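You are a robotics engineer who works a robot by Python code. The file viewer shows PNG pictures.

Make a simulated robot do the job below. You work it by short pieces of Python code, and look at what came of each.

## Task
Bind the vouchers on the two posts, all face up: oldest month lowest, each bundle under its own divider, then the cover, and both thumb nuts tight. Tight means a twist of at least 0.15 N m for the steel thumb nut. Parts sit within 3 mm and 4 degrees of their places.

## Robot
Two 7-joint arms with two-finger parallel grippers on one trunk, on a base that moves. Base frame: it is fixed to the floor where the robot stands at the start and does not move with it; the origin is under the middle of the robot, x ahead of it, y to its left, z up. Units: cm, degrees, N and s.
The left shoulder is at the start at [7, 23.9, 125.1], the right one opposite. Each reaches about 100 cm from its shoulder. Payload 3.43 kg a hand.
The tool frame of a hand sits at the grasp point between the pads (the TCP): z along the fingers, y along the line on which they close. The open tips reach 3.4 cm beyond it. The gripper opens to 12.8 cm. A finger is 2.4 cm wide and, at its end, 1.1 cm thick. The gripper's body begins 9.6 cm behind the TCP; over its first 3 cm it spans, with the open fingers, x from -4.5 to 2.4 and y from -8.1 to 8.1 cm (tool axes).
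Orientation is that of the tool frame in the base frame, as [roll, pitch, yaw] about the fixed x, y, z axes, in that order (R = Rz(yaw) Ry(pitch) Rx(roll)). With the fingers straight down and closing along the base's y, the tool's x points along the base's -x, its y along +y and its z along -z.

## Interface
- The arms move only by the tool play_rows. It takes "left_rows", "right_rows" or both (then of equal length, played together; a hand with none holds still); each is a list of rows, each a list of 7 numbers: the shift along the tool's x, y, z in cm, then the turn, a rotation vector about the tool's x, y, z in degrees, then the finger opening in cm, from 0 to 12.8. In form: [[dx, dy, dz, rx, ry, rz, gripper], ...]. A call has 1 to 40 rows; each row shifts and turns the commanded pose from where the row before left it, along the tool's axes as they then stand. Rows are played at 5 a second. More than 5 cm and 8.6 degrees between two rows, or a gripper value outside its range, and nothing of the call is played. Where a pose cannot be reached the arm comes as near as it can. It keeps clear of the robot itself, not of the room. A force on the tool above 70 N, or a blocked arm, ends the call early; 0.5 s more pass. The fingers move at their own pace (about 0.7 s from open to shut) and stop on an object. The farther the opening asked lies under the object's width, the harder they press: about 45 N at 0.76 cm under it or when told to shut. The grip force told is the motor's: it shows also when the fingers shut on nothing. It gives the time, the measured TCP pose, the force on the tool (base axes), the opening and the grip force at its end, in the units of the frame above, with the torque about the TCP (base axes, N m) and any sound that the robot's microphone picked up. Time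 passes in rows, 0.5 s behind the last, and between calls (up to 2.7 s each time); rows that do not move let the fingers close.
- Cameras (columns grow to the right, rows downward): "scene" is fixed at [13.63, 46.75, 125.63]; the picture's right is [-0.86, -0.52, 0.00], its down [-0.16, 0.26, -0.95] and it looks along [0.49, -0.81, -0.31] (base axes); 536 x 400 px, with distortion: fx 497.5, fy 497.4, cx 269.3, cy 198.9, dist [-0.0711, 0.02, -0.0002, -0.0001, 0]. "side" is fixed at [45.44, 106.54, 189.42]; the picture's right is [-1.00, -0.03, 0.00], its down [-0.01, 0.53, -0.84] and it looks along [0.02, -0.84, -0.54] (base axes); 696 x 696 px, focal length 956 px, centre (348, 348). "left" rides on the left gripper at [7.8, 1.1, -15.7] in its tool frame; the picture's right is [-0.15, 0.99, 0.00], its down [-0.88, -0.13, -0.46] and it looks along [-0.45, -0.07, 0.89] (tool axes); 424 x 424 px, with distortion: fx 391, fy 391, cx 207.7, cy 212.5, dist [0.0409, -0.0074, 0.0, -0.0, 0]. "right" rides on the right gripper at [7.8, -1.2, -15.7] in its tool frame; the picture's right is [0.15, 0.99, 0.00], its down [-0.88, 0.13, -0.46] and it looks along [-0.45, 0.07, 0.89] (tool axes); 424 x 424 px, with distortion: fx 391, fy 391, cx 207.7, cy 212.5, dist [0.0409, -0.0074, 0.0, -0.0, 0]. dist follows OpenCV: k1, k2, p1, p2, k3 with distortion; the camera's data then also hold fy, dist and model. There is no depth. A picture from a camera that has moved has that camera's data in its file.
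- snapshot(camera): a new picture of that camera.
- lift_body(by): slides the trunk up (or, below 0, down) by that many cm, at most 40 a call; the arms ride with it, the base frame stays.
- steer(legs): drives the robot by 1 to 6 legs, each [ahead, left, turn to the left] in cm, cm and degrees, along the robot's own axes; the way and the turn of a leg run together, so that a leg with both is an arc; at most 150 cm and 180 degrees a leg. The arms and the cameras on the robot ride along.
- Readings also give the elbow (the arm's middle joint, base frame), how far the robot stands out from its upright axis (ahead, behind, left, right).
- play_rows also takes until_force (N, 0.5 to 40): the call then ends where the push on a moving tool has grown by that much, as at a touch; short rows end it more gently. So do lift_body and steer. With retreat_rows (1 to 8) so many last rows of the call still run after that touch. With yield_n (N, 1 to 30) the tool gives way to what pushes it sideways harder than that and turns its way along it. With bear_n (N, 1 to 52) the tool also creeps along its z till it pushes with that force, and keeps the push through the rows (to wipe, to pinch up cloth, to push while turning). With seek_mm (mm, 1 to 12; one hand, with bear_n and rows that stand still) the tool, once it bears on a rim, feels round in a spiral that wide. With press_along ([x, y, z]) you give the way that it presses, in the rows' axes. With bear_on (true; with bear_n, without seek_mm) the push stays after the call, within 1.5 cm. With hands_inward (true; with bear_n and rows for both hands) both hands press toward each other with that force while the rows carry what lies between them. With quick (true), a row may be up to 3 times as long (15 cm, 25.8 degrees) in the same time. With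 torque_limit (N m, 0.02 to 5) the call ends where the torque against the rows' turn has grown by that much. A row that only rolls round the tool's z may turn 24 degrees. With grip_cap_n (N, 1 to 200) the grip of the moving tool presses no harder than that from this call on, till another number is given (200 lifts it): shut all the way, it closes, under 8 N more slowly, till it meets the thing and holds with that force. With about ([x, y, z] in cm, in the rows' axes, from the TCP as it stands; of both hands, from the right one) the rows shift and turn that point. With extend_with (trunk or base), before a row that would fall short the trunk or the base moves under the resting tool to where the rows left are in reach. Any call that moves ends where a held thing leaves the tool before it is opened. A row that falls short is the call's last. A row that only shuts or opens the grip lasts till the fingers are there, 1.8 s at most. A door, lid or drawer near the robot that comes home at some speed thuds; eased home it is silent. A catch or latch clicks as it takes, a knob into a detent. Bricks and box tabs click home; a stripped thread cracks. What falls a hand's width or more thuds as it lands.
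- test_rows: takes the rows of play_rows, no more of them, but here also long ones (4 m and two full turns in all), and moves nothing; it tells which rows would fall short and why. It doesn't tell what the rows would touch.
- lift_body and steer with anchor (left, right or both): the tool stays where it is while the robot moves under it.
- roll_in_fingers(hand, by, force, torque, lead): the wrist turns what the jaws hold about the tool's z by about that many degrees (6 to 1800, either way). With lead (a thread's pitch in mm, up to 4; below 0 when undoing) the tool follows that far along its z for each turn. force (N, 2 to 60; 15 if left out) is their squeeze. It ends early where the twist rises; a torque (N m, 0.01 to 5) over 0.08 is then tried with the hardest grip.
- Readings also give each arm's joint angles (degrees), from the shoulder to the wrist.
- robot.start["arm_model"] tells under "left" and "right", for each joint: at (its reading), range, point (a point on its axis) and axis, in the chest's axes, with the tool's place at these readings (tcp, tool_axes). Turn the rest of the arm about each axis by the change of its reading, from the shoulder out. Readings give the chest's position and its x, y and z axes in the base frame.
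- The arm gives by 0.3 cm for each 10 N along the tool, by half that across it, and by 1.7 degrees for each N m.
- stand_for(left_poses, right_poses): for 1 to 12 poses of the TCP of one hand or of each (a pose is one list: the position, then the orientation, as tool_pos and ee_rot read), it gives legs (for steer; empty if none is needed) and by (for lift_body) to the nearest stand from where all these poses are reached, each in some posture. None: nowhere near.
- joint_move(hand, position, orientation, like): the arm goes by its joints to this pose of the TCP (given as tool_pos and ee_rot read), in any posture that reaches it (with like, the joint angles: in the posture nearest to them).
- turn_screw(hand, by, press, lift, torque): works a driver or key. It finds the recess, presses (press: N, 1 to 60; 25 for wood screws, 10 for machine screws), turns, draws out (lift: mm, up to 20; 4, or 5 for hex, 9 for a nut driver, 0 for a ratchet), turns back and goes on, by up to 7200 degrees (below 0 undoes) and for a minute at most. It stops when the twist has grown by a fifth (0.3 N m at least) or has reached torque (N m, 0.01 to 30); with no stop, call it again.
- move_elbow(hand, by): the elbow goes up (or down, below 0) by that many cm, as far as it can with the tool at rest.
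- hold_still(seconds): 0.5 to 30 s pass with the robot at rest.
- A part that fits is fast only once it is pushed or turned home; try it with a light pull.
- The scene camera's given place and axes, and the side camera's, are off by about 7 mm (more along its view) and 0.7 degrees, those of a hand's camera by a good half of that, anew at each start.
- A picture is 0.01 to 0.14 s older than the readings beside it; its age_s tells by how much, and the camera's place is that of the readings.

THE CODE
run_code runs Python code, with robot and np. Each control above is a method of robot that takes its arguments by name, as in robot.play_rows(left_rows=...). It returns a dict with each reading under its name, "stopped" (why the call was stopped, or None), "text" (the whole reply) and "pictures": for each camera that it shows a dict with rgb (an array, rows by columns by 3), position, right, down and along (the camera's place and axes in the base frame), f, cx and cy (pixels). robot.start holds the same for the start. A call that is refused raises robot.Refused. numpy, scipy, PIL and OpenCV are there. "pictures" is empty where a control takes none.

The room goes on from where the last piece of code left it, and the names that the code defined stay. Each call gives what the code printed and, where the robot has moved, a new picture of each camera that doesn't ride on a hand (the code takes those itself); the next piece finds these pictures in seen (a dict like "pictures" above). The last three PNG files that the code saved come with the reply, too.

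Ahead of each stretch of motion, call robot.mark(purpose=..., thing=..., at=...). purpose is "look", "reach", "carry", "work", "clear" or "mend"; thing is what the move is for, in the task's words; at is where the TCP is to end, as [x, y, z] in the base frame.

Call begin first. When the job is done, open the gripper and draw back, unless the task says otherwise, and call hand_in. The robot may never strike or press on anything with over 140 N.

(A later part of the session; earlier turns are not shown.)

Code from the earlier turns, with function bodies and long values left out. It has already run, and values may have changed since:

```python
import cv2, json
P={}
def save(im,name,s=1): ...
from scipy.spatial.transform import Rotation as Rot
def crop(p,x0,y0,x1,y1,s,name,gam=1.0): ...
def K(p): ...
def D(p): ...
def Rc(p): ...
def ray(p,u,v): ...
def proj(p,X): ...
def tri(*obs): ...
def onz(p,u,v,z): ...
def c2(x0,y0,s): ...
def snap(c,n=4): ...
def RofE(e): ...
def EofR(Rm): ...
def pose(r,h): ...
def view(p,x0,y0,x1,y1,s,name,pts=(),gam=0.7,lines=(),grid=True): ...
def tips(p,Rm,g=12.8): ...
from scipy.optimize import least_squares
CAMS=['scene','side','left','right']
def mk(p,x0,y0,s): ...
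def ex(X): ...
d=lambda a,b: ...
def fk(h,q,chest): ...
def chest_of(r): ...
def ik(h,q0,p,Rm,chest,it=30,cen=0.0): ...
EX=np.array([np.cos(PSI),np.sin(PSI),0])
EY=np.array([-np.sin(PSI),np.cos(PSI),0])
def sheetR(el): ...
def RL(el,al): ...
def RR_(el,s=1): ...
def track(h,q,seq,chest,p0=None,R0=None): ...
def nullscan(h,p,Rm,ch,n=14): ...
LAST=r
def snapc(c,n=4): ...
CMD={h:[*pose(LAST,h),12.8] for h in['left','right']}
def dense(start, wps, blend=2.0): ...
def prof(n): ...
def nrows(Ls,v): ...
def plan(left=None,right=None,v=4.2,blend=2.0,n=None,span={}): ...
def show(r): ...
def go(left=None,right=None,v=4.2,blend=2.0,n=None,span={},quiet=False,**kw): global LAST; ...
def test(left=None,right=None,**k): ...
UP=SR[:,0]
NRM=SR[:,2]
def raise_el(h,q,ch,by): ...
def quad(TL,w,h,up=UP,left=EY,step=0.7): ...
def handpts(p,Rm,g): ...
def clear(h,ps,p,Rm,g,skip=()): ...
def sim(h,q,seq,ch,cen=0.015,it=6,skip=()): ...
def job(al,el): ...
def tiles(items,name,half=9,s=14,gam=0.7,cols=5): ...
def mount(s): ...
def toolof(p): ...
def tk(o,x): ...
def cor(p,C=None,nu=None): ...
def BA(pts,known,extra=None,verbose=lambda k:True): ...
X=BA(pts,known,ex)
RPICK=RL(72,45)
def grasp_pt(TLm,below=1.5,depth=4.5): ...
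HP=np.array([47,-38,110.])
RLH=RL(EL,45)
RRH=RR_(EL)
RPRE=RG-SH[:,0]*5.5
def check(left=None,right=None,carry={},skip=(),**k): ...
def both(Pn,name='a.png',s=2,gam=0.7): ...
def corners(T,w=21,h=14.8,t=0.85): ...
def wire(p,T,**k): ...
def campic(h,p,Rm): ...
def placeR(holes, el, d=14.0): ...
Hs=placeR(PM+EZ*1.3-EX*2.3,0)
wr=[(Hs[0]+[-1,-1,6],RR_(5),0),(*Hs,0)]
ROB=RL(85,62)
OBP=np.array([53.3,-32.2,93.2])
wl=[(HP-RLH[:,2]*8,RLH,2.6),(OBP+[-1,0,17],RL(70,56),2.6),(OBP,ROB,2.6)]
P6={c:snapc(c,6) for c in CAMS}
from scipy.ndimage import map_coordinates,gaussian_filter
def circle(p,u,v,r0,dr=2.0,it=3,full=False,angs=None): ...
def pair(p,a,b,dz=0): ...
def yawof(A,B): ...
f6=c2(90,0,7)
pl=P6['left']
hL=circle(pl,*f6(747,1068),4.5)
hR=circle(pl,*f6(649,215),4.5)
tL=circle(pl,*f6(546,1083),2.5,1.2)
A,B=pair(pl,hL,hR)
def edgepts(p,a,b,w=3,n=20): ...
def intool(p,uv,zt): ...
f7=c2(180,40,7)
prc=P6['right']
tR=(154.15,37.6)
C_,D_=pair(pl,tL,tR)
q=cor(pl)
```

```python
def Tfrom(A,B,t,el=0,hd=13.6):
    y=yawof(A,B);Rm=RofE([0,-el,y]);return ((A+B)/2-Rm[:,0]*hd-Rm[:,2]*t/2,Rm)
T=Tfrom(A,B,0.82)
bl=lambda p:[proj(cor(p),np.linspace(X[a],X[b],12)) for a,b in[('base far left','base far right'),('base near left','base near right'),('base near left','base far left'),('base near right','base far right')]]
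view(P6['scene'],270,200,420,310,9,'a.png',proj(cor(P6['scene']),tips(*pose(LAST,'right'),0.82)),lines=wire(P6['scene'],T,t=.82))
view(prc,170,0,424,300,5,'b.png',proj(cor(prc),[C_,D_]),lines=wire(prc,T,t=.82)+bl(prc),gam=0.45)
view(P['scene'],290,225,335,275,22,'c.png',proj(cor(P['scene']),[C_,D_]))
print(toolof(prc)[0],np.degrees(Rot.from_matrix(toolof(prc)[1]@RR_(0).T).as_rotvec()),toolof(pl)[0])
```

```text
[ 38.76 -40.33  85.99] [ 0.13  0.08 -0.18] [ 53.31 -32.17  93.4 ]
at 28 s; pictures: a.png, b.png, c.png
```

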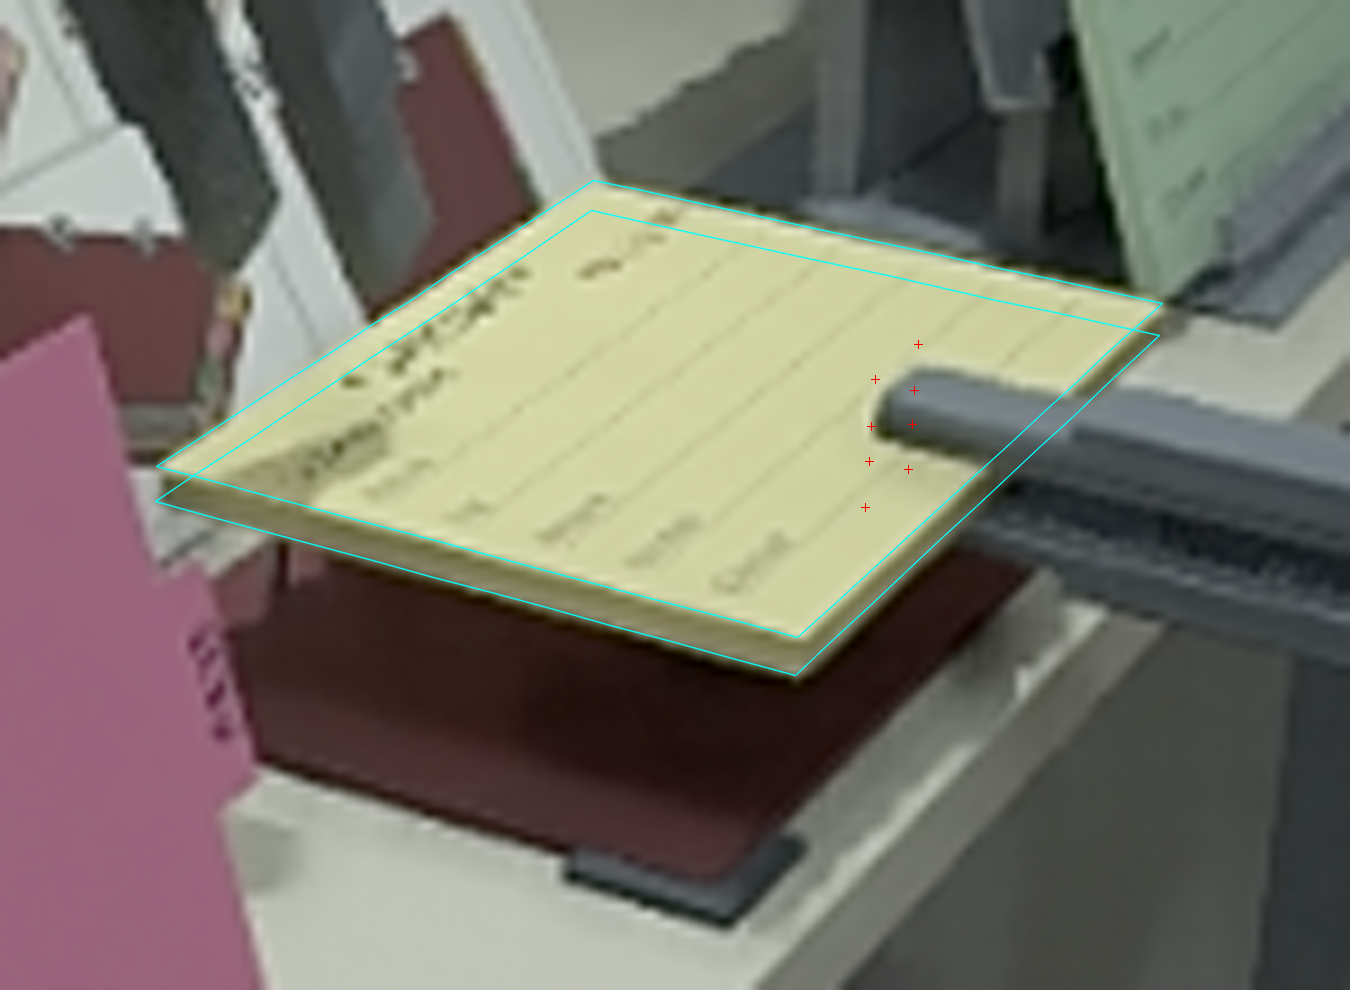

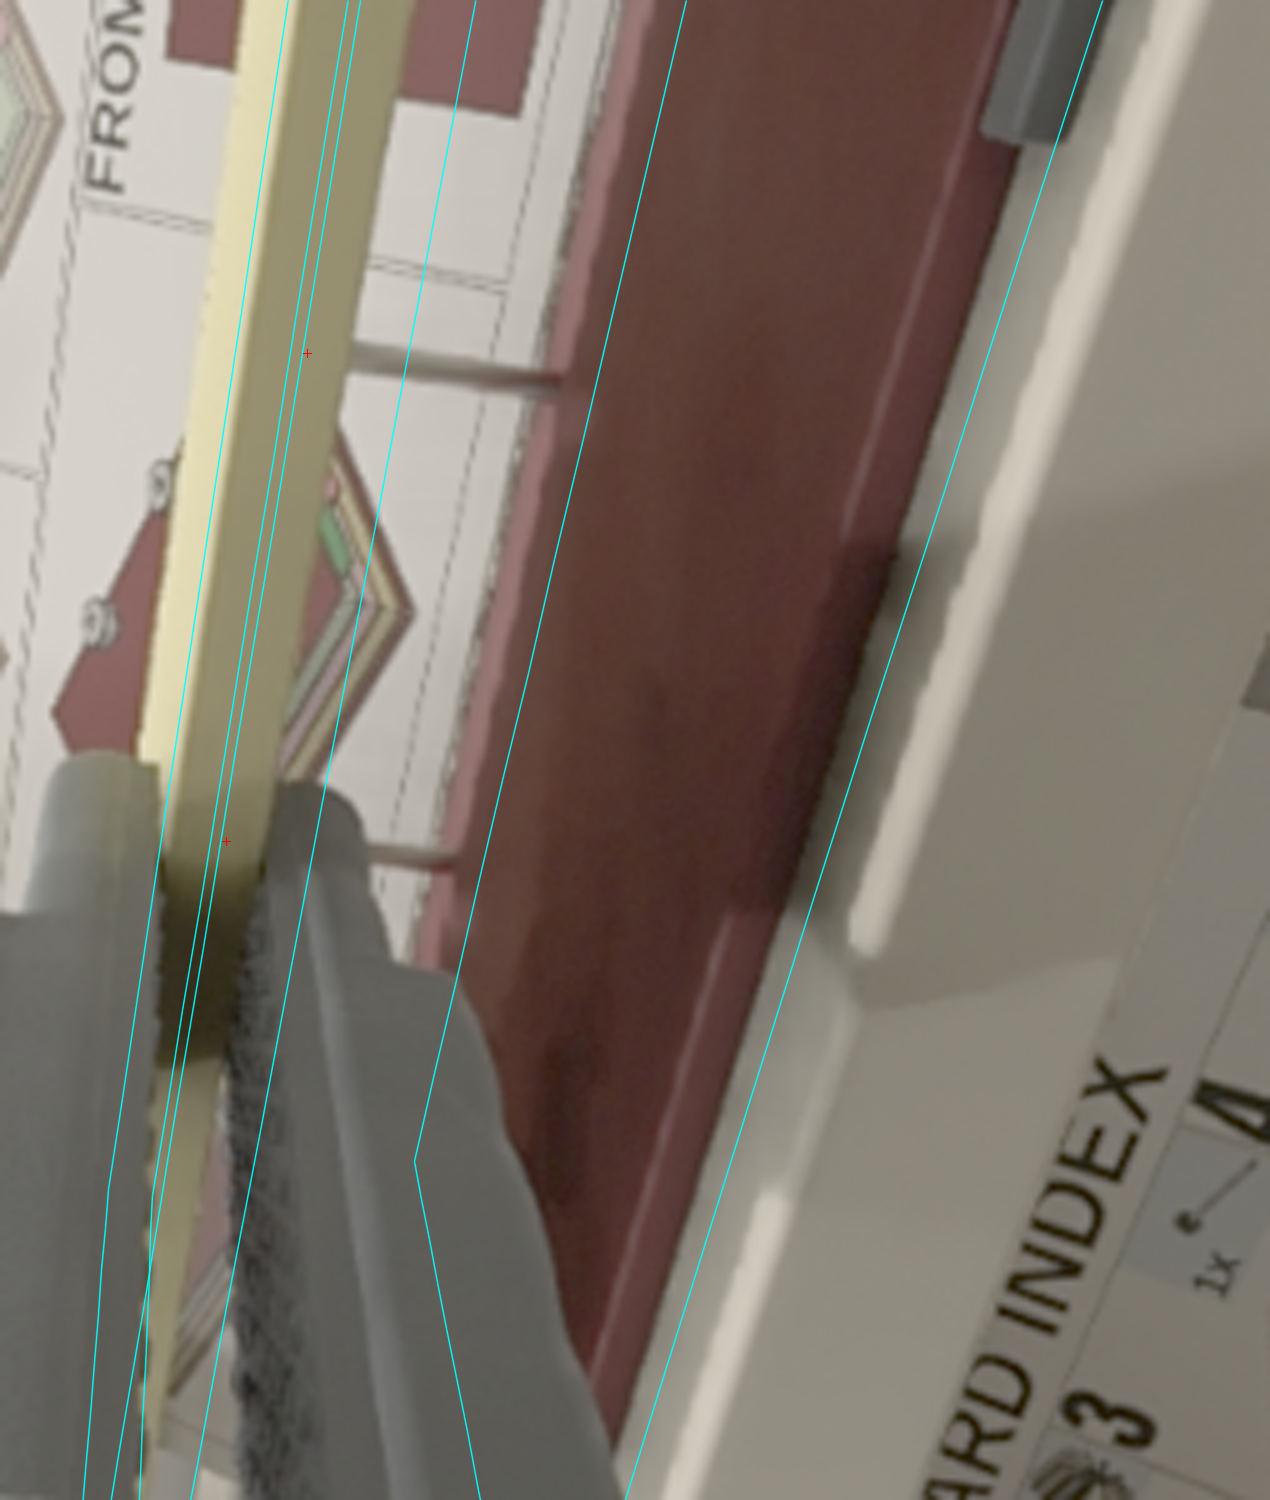

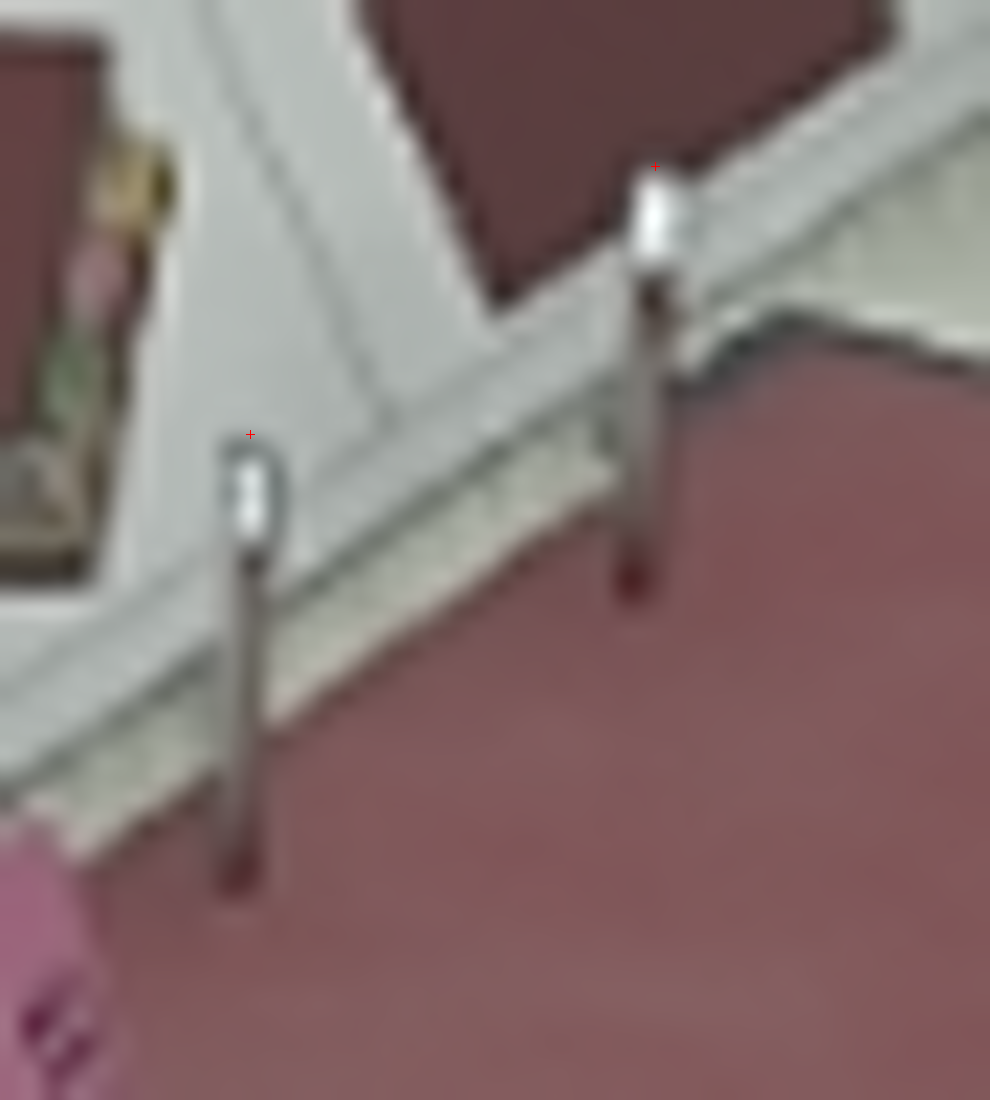

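```python
def gray(p): return np.asarray(p['rgb'],np.float32).mean(2)
def shift(p0,p1,box=(30,40,135,250)):
    x0,y0,x1,y1=box;hp=lambda p:(lambda g:(cv2.GaussianBlur(g,(0,0),0.8)-cv2.GaussianBlur(g,(0,0),4)))(np.log(gray(p)+10))
    W=np.array([[1,0,x0],[0,1,y0]],np.float32)
    cc,W=cv2.findTransformECC(hp(p0)[y0:y1,x0:x1].copy(),hp(p1),W,cv2.MOTION_TRANSLATION,(3,100,1e-6),None,1);return W[:,2]-[x0,y0],cc
def nudge(A,B,C_,D_,dz=0,dyaw=None):
    m=(A+B)/2;t=(C_+D_)/2;dy=yawof(C_,D_)-yawof(A,B) if dyaw is None else dyaw;Rz=RofE([0,0,dy]);p,Rm,g=CMD['right']
    return Rz@(p-m)+np.array([t[0],t[1],m[2]+dz]),Rz@Rm,g
def remeasure(p0,C_,D_,z,name='b.png'):
    p1=snapc('left',6);sh,cc=shift(p0,p1);q=dict(p0);q['rgb']=p1['rgb']
    g=proj(cor(q),[[*C_[:2],z],[*D_[:2],z]])+sh
    h=[circle(q,*uv,4.5,3.0,4) for uv in g];A,B=pair(q,np.array(h[0][:2])-sh,np.array(h[1][:2])-sh)
    print('shift',sh,round(cc,3),np.array(h).round(2).tolist());print('hole - tip  L',A-C_,' R',B-D_,'yaw',round(yawof(A,B)-yawof(C_,D_),2))
    tiles([('L',(q,*h[0][:2])),('R',(q,*h[1][:2]))],name,16,12,0.7,2);return A,B,q
w=nudge(A,B,C_,D_,0.1)
robot.mark(purpose="carry",thing="January bundle",at=(w[0]-[0,0,3.1]).round(1).tolist())
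r=go(right=[w],n=4)
A,B,q=remeasure(pl,C_,D_,86.07)
```

```text
t 29.0 stopped: None {"right joints allow a turn about the tool's z of": [190.0, -220.0]}
  left [ 53.19 -32.25  93.43] dp [-0.11 -0.05  0.23] dr [-0.11 -0.23  0.27] F [0.3, 0.6, 0.3] T [-0.03, -0.01, 0.02] gap 2.54 0.0 
     q [70.5, 45.8, -79.9, 108.9, -104.6, 62.1, 10.9] el [58.7, 12.72, 114.97]
  right [ 40.64 -40.47  86.21] dp [-0.09  0.17  0.16] dr [ 0.1   0.1  -0.28] F [-0.2, -1.0, -0.6] T [0.03, 0.21, -0.01] gap 0.82 44.8 
     q [4.1, 18.9, -37.8, 108.1, -6.7, -9.9, -65.9] el [-16.86, -39.34, 84.36]
  chest [-3.32, -3.83, 125.06] [-3.41, -3.76, -39.8]
shift [ 0.34 -0.07] 0.984 [[167.04, 149.38, 4.13, 0.47], [153.07, 26.59, 4.66, 0.06]]
hole - tip  L [-0.08 -0.09  1.3 ]  R [-0.09 -0.09  1.3 ] yaw -0.12
at 29 s; pictures: scene, side, b.png
```

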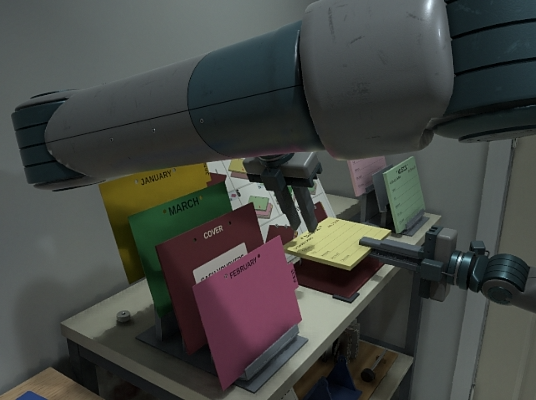

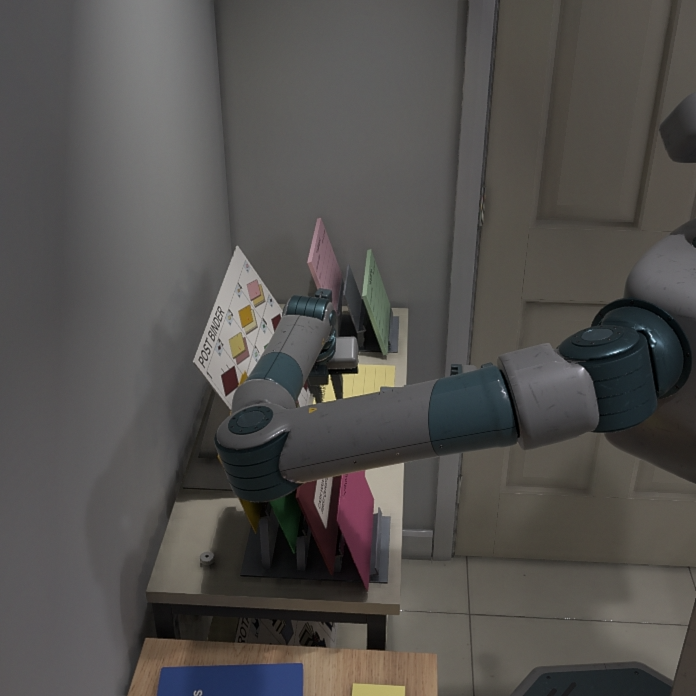

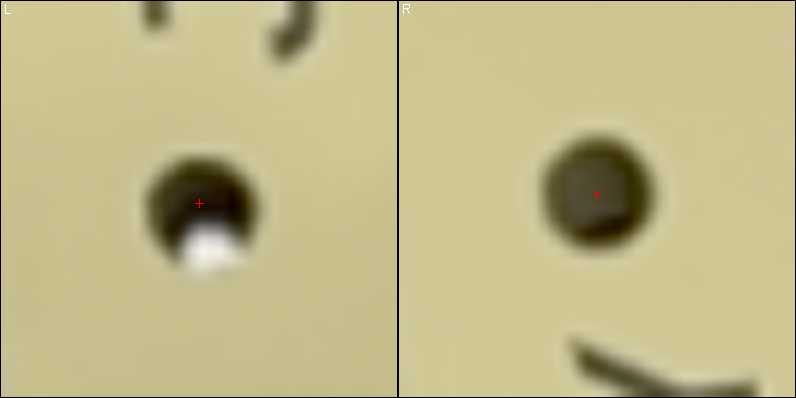

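```python
def hole(p,u,v,r0=4.6):
    im=np.asarray(p['rgb'],float);x0=max(0,int(u)-30);y0=max(0,int(v)-30);im=im[y0:y0+60,x0:x0+60];u-=x0;v-=y0
    yy,xx=np.mgrid[:im.shape[0],:im.shape[1]];rr=np.hypot(xx-u,yy-v);col=np.median(im[(rr>7)&(rr<10)],0)
    dd=np.linalg.norm(im-col,axis=2);k=(np.hypot(*np.mgrid[-8:9,-8:9]));ker=(k<4)/(k<4).sum()-1.5*((k>5.5)&(k<8))/((k>5.5)&(k<8)).sum()
    sc=cv2.filter2D(dd.clip(0,50),-1,ker);sc[rr>8]=-99;v,u=map(float,np.unravel_index(sc.argmax(),sc.shape))
    for it in range(3):
        rs=np.arange(r0+2,r0-1.8,-0.05);E=[];Wt=[]
        for a in np.linspace(0,2*np.pi,40,endpoint=False):
            pr=np.array([map_coordinates(im[:,:,c],[v+rs*np.sin(a),u+rs*np.cos(a)],order=3) for c in range(3)]);g=np.linalg.norm(np.gradient(pr,axis=1),axis=0)
            pk=[i for i in range(1,len(g)-1) if g[i]>=g[i-1] and g[i]>=g[i+1] and g[i]>0.4*g.max()]
            if not pk: continue
            i=pk[0];m=(g>.6*g[i])&(abs(rs-rs[i])<.8);r_=((g[m]-.6*g[i])*rs[m]).sum()/(g[m]-.6*g[i]).sum();E.append([u+r_*np.cos(a),v+r_*np.sin(a)]);Wt.append(g[i])
        E=np.array(E);Wt=(np.array(Wt)/np.median(Wt)).clip(0,1)**2
        s=least_squares(lambda x:np.r_[(np.linalg.norm(E-x[:2],axis=1)-x[2])*Wt,(x[2]-4.55)*.5],[u,v,r0],loss='cauchy',f_scale=0.25);u,v,r0=s.x
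    return (u+x0,v+y0,r0,float(np.median(abs(s.fun))))
def remeasure(p0,C_,D_,z,name='b.png'):
    p1=snapc('left',6);sh,cc=shift(p0,p1);q=dict(p0);q['rgb']=p1['rgb']
    g=proj(cor(q),[[*C_[:2],z],[*D_[:2],z]])+sh
    h=[hole(q,*uv) for uv in g];A,B=pair(q,np.array(h[0][:2])-sh,np.array(h[1][:2])-sh)
    print('shift',sh,round(cc,3),np.array(h).round(2).tolist());print('hole - tip  L',A-C_,' R',B-D_,'yaw',round(yawof(A,B)-yawof(C_,D_),2))
    tiles([('L',(q,*h[0][:2])),('R',(q,*h[1][:2]))],name,16,12,0.7,2);return A,B,q
A,B,q=remeasure(pl,C_,D_,86.2)
prc=snapc('right',4);pr,Rr=toolof(prc)
# base's near top edge and table's edge in the right tool frame (from the earlier picture)
f5=c2(170,0,5)
print(intool(P6['right'],[f5(900,330),f5(680,1090)],41.15-38.76),intool(P6['right'],[f5(580,200),f5(460,740)],56.7-38.76),intool(P6['right'],[f5(1110,280),f5(890,930)],39.1-38.76))
```

```text
shift [ 0.34 -0.07] 0.984 [[167.22, 150.11, 4.6, 0.05], [153.07, 26.6, 4.66, 0.03]]
hole - tip  L [-0.09 -0.01  1.46]  R [-0.1  -0.01  1.46] yaw -0.07
[[ 6.24  5.14  2.39]
 [-1.16  5.24  2.39]] [[ 6.34  5.03 17.94]
 [-2.41  5.05 17.94]] [[6.93 5.85 0.34]
 [1.63 5.9  0.34]]
at 29 s; pictures: b.png
```

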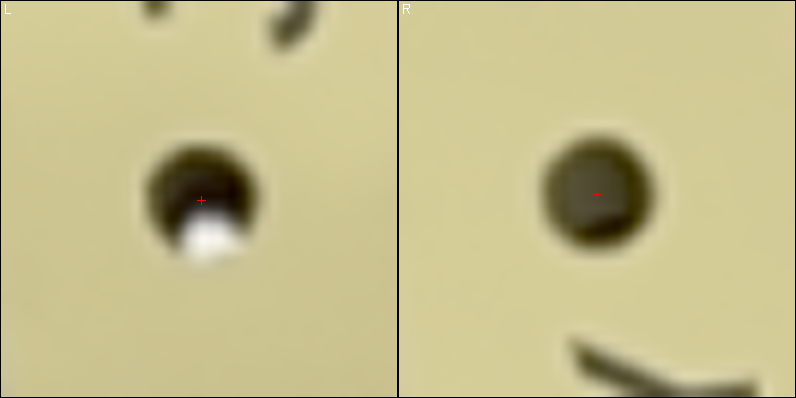

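```python
w=nudge(A,B,C_,D_,-0.3)
r=go(right=[w,(w[0]-[0,0,1.5],w[1],0)],n=6,blend=0.1,until_force=4)
A,B,q=remeasure(pl,C_,D_,84.5)
both({'left':q,'right':snapc('right',2)})
```

```text
t 30.6 stopped: None {"right joints allow a turn about the tool's z of": [210.0, -190.0]}
  left [ 53.2  -32.24  93.43] dp [-0.1  -0.04  0.23] dr [-0.11 -0.23  0.27] F [0.3, 0.1, 0.0] T [-0.02, -0.04, -0.02] gap 2.54 0.0 
     q [70.5, 45.8, -79.9, 108.9, -104.6, 62.1, 10.9] el [58.7, 12.72, 114.97]
  right [ 40.6  -40.57  84.35] dp [-0.23  0.08  0.1 ] dr [ 0.1   0.1  -0.25] F [-0.4, 0.2, -0.5] T [0.01, 0.18, 0.09] gap 0.82 44.6 
     q [3.5, 18.3, -37.5, 105.1, -7.4, -6.8, -66.0] el [-17.17, -38.76, 83.98]
  chest [-3.32, -3.82, 125.06] [-3.41, -3.76, -39.8]
shift [ 0.3  -0.15] 0.987 [[168.07, 154.11, 4.5, 0.05], [154.71, 38.82, 4.64, 0.07]]
hole - tip  L [ 0.01 -0.06 -0.32]  R [ 0.01 -0.06 -0.32] yaw 0.01
at 31 s; pictures: scene, side, b.png, a.png
```

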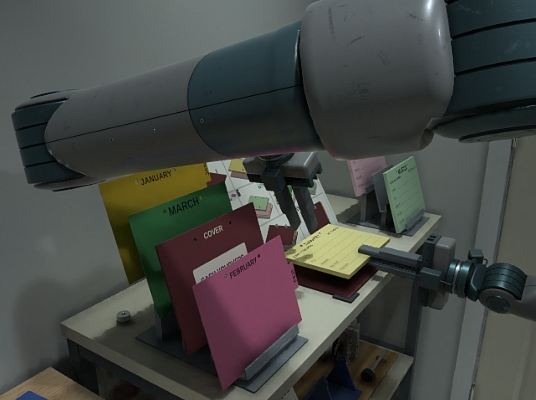

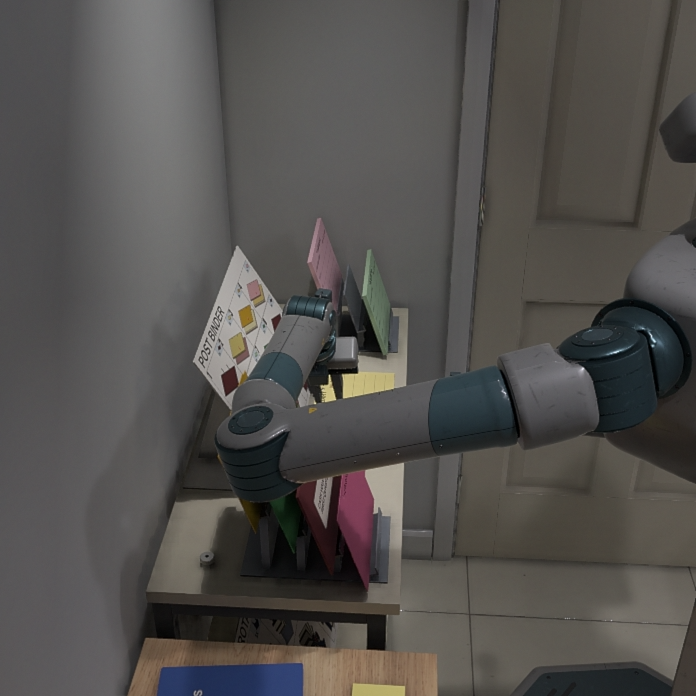

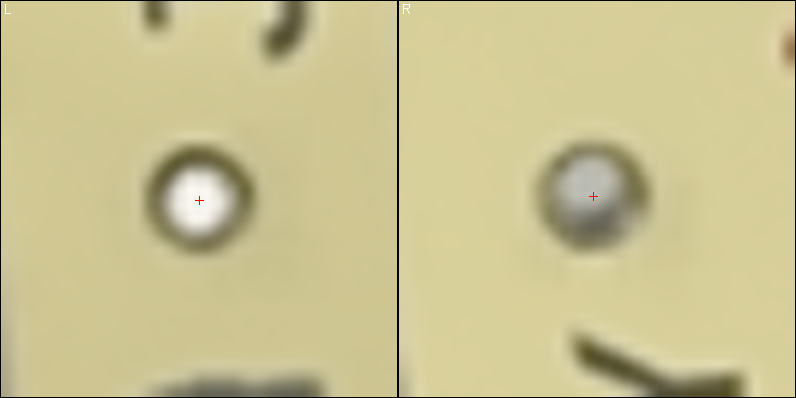

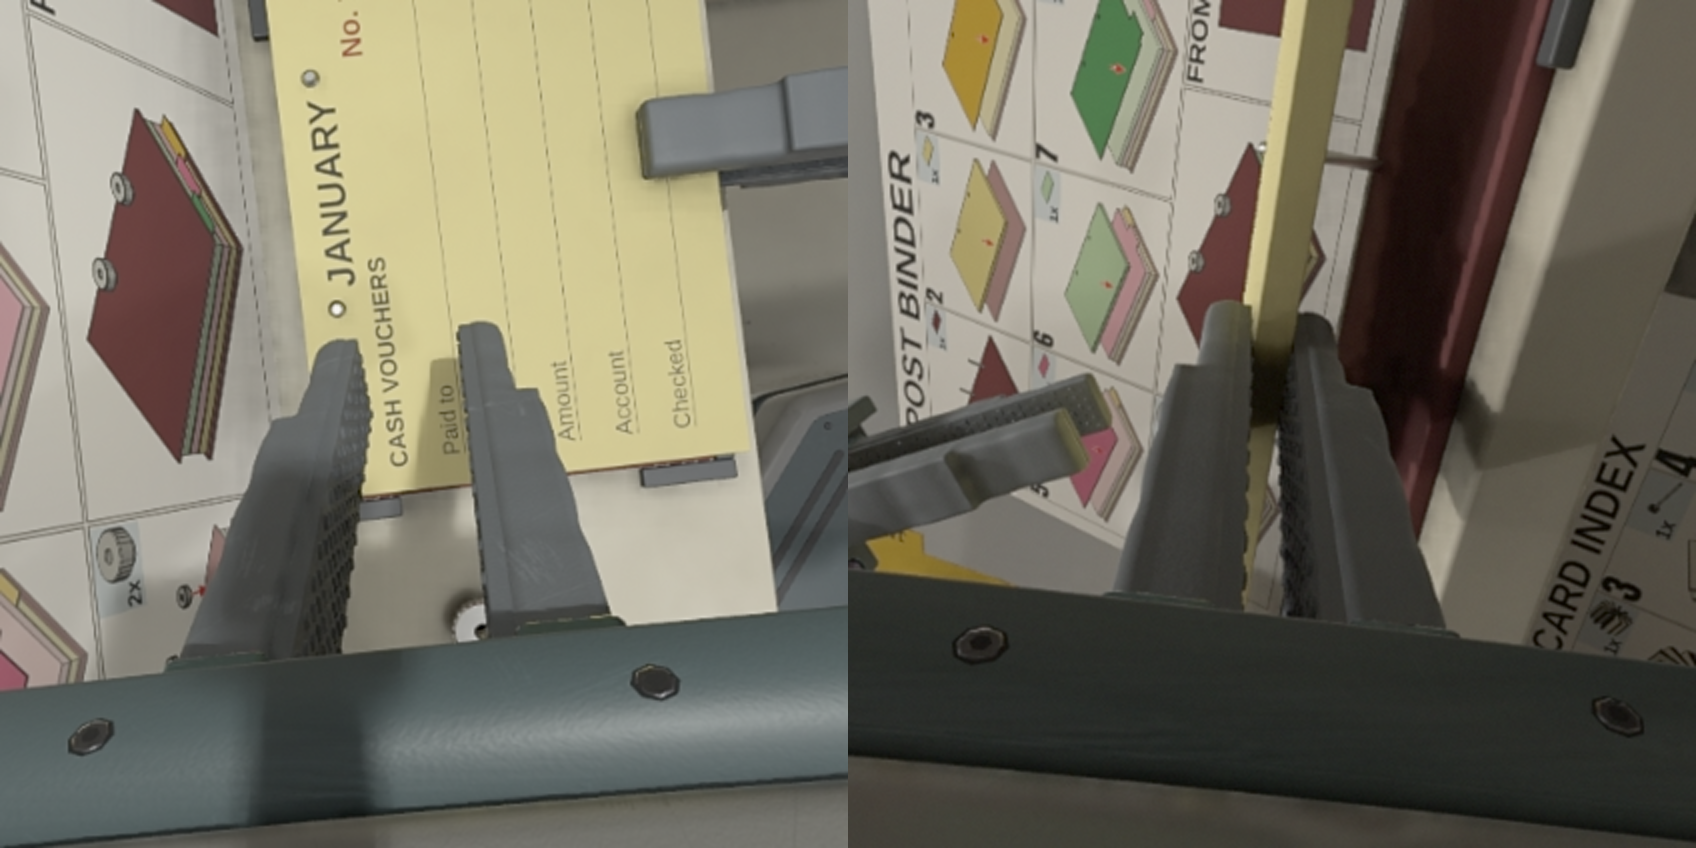

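```python
def lowered(z,pitch,d=14.2):
    p,Rm,g=CMD['right'];h=p+Rm[:,2]*d;Rn=Rot.from_rotvec(-Rm[:,0]*np.radians(pitch)).as_matrix()@Rm;pn=h-Rn[:,2]*d;pn[2]=z;return pn,Rn,g
ALIGN=[[np.copy(x) for x in CMD['right']]]
w=lowered(82.85,3);print(w[0],w[1][:,2])
r=go(right=[w],n=6,until_force=5)
if not r['stopped']:
    robot.mark(purpose="clear",thing="January bundle",at=(w[0]-w[1][:,2]*4.5).round(1).tolist())
    r=go(right=[(w[0],w[1],1.35)],n=1)
both({c:snapc(c,2) for c in['left','right']},gam=0.55)
```

```text
[ 40.85 -40.65  82.85] [ 1.   -0.04 -0.05]
t 32.1 stopped: None {"right joints allow a turn about the tool's z of": [190.0, -220.0]}
  left [ 53.19 -32.25  93.43] dp [-0.11 -0.05  0.23] dr [-0.11 -0.23  0.27] F [-0.3, 0.6, -1.3] T [-0.02, 0.01, 0.0] gap 2.54 0.1 
     q [70.5, 45.8, -79.9, 108.9, -104.6, 62.1, 10.9] el [58.7, 12.72, 114.97]
  right [ 40.73 -40.71  82.88] dp [-0.12 -0.06  0.03] dr [ 0.    0.1  -0.25] F [0.4, 0.0, -0.2] T [0.03, 0.16, 0.0] gap 0.82 44.9 
     q [4.3, 19.0, -38.8, 104.6, -7.0, -9.3, -65.7] el [-16.96, -39.23, 84.06]
  chest [-3.32, -3.83, 125.06] [-3.41, -3.76, -39.8]
t 32.7 stopped: None {'left_mean force': [-0.2, 0.36, 0.17], 'right_mean force': [0.29, -0.21, -2.07], "right joints allow a turn about the tool's z of": [190.0, -220.0]}
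  left [ 53.2  -32.25  93.43] dp [-0.1  -0.05  0.23] dr [-0.11 -0.23  0.27] F [0.1, -0.1, -0.7] T [-0.01, 0.06, -0.01] gap 2.54 0.0 
     q [70.5, 45.8, -79.9, 108.9, -104.6, 62.1, 10.9] el [58.7, 12.72, 114.97]
  right [ 40.73 -40.69  82.92] dp [-0.12 -0.04  0.07] dr [ 0.02  0.4  -0.25] F [0.4, -0.1, -3.0] T [-0.01, 0.11, 0.0] gap 1.38 1.4 
     q [4.4, 19.2, -39.0, 104.9, -6.9, -9.9, -65.6] el [-17.13, -39.43, 84.32]
  chest [-3.31, -3.83, 125.06] [-3.41, -3.76, -39.8]
at 33 s; pictures: scene, side, a.png
```

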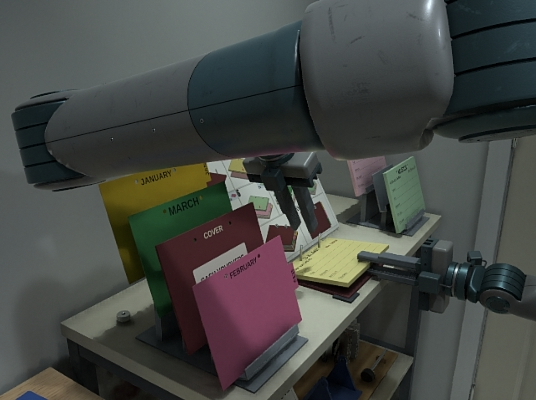

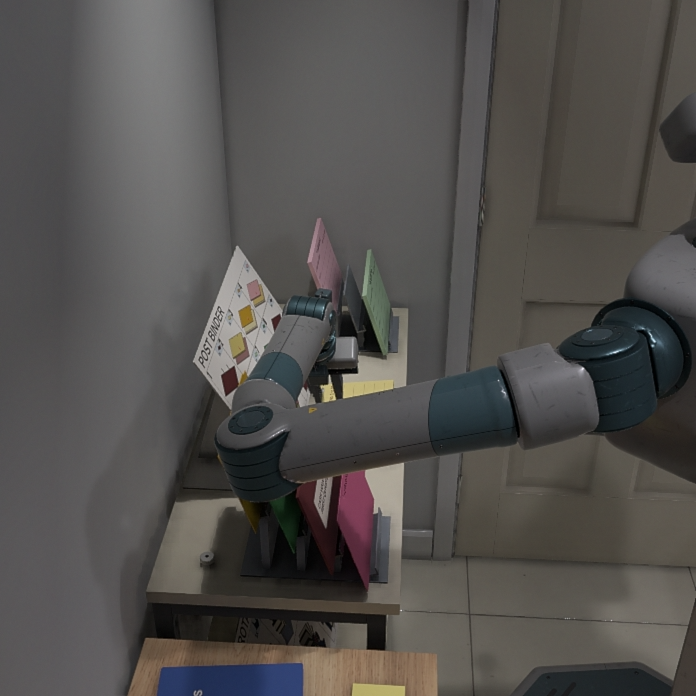

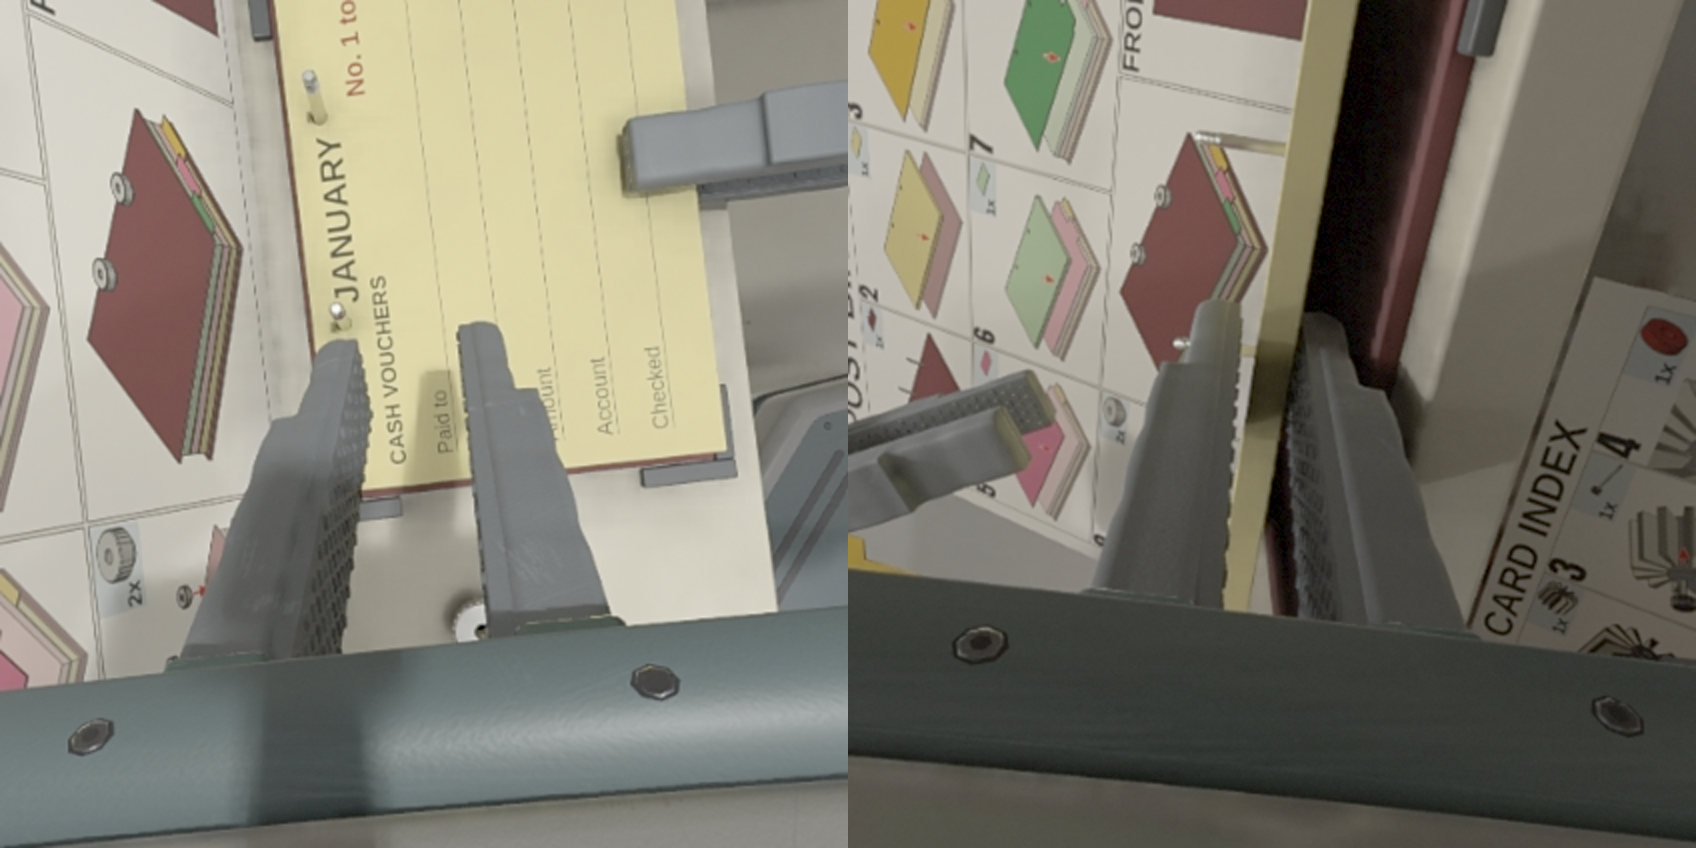

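```python
def handpts(p,Rm,g):
    out=[];hw=max(6,g/2+1.9)
    for z in np.linspace(-9.6,3.4,10):
        for x in(-1.2,1.2):
            for s in(1,-1): out.append([x,s*(g/2+(1.1 if z>-.8 else 1.9)),z])
    for z in(-9.6,-12.6,-15):
        for y in np.linspace(-hw,hw,9):
            out+= [[2.4,y,z],[-4.5 if abs(y)<4.1 else -2.4,y,z]]
    return p+np.array(out)@Rm.T
view(P6['scene'],400,200,536,330,7,'a.png',proj(cor(P6['scene']),handpts(*toolof(P6['right']),0.8)-[0,0,.5]))
GONE=['yel']
TLm={'jan':X['jan hL']+UP*1.2+EY*6.5-NRM*0.05,'mar':X['mar hL']+UP*1.2+EY*6.5-NRM*.05,'feb':X['feb TL'],'cov':X['cov TL']-NRM*0.1};print(TLm)
G=grasp_pt(TLm['jan'])
def rback(g=2.4):
    p,Rm,g0=CMD['right'];return [(p-EX*5.5,Rm,g0),(RPRE,RRH,g)]
wl=[([54,-27,110],RL(78,52),2.4),(G+UP*9.5-EY*5+NRM*1,RPICK,2.4),(G+UP*7.5,RPICK,2.4)]
check(wl,rback(),skip=GONE,blend={'left':3,'right':0.7},v=3.6)
rows,path=plan(wl,rback(),blend={'left':3,'right':0.7},v=3.6);print(path['right'][0][:8])
```

```text
{'jan': array([ 66.81,   2.74, 105.8 ]), 'mar': array([ 61.31,   2.99, 102.21]), 'feb': array([50.33,  3.34, 94.75]), 'cov': array([56.05,  3.54, 99.16])}
left 17 rows q [ 67.  87. -63.  94. -47.  74. -44.] err 0.000 j6 61 73 elbow [ 48.  40. 124.] [((2.3, 17), 'wall/arm'), ((2.7, 12), 'jan/finger'), ((3.2, 17), 'wall/body'), ((4.1, 0), 'mar/body'), ((5.2, 0), 'cov/body')]
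right 17 rows q [ -2.  19. -21. 108.  -4.  29. -65.] err 0.000 j6 -8 28 elbow [-20. -37.  84.] [((14.1, 0), 'sign/finger'), ((18.8, 14), 'grn/finger'), ((21.2, 1), 'feb/finger'), ((21.5, 0), 'grn/arm'), ((21.7, 17), 'grn/body')]
between hands [10.2 11.1 13.4 17.  20.8 23.3 25.8 28.5 31.1 34.  37.1 40.5 44.1 47.8
 51.1 53.2 54.5 54.9]
every row is in reach
[[ 40.85 -40.65  82.85]
 [ 40.4  -40.63  82.85]
 [ 39.32 -40.59  82.85]
 [ 37.59 -40.53  82.85]
 [ 35.7  -40.51  83.  ]
 [ 35.   -41.06  84.39]
 [ 34.66 -41.65  85.86]
 [ 34.33 -42.24  87.32]]
at 33 s; pictures: scene, side, a.png
```

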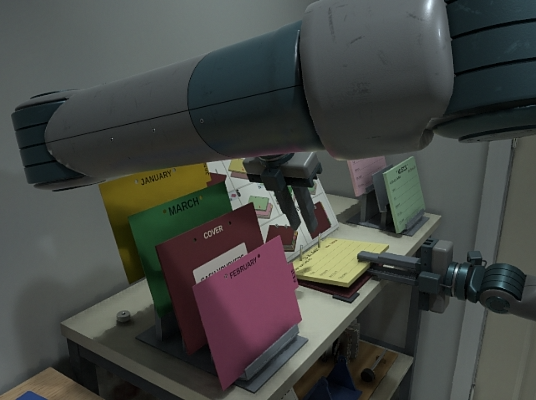

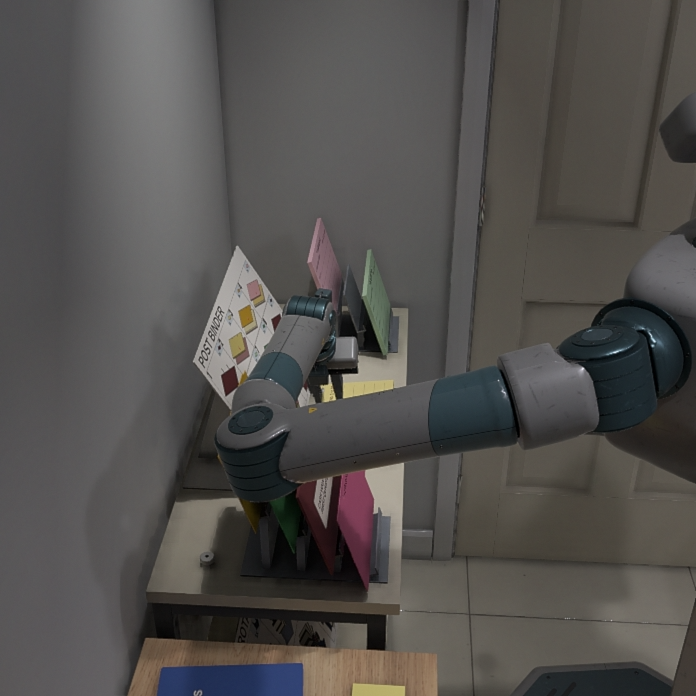

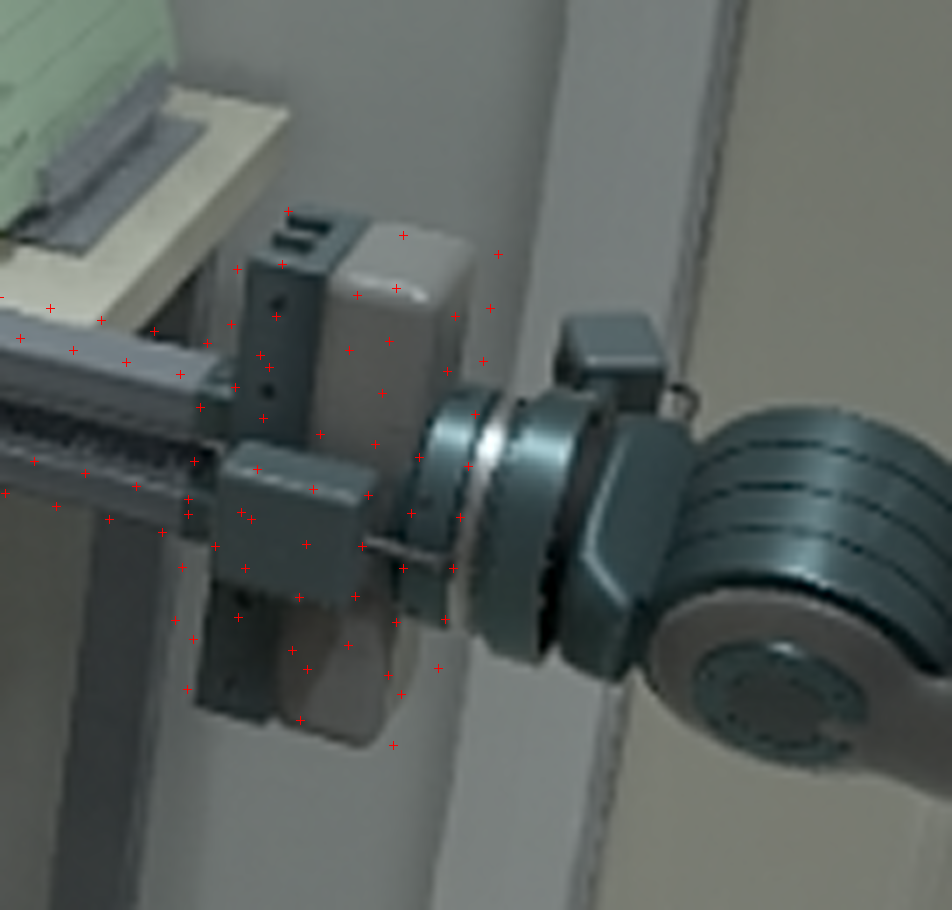

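```python
wl=[([54,-27,110],RL(78,52),2.4),(G+UP*9.5-EY*6+NRM*2.5,RPICK,2.4),(G+UP*7.2+NRM*0.3,RPICK,2.4)]
robot.mark(purpose="reach",thing="January divider",at=G.round(1).tolist())
r=go(wl,rback(),blend={'left':3,'right':0.7},n=20)
P7={c:snapc(c,4) for c in CAMS}
view(P7['left'],0,0,424,424,3,'a.png',proj(cor(P7['left']),[X[k] for k in X if k[:3] in('jan','mar','cov','feb','nut','rac','tab')]))
view(P7['scene'],270,215,420,315,8,'b.png')
view(P7['side'],290,365,420,475,8,'c.png')
```

```text
t 38.0 stopped: None {"left joints allow a turn about the tool's z of": [120.0, -210.0], "right joints allow a turn about the tool's z of": [300.0, -150.0]}
  left [ 67.89   1.95 110.9 ] dp [-0.13  0.03  0.33] dr [-0.   -0.14  0.05] F [0.0, -1.1, 0.3] T [0.01, -0.03, 0.0] gap 2.54 0.1 
     q [63.4, 88.5, -59.9, 94.9, -46.8, 73.0, -44.2] el [47.78, 40.23, 125.01]
  right [ 31.39 -47.18  99.5 ] dp [-0.16 -0.05  0.07] dr [-0.2   0.11  0.3 ] F [-0.2, -0.4, 0.6] T [-0.06, -0.03, -0.01] gap 2.24 0.0 
     q [-2.0, 19.8, -22.0, 108.5, -2.0, 28.6, -66.3] el [-20.68, -38.0, 84.29]
  chest [-3.47, -3.67, 125.14] [-3.41, -3.76, -39.8]
at 38 s; pictures: scene, side, a.png, b.png, c.png
```

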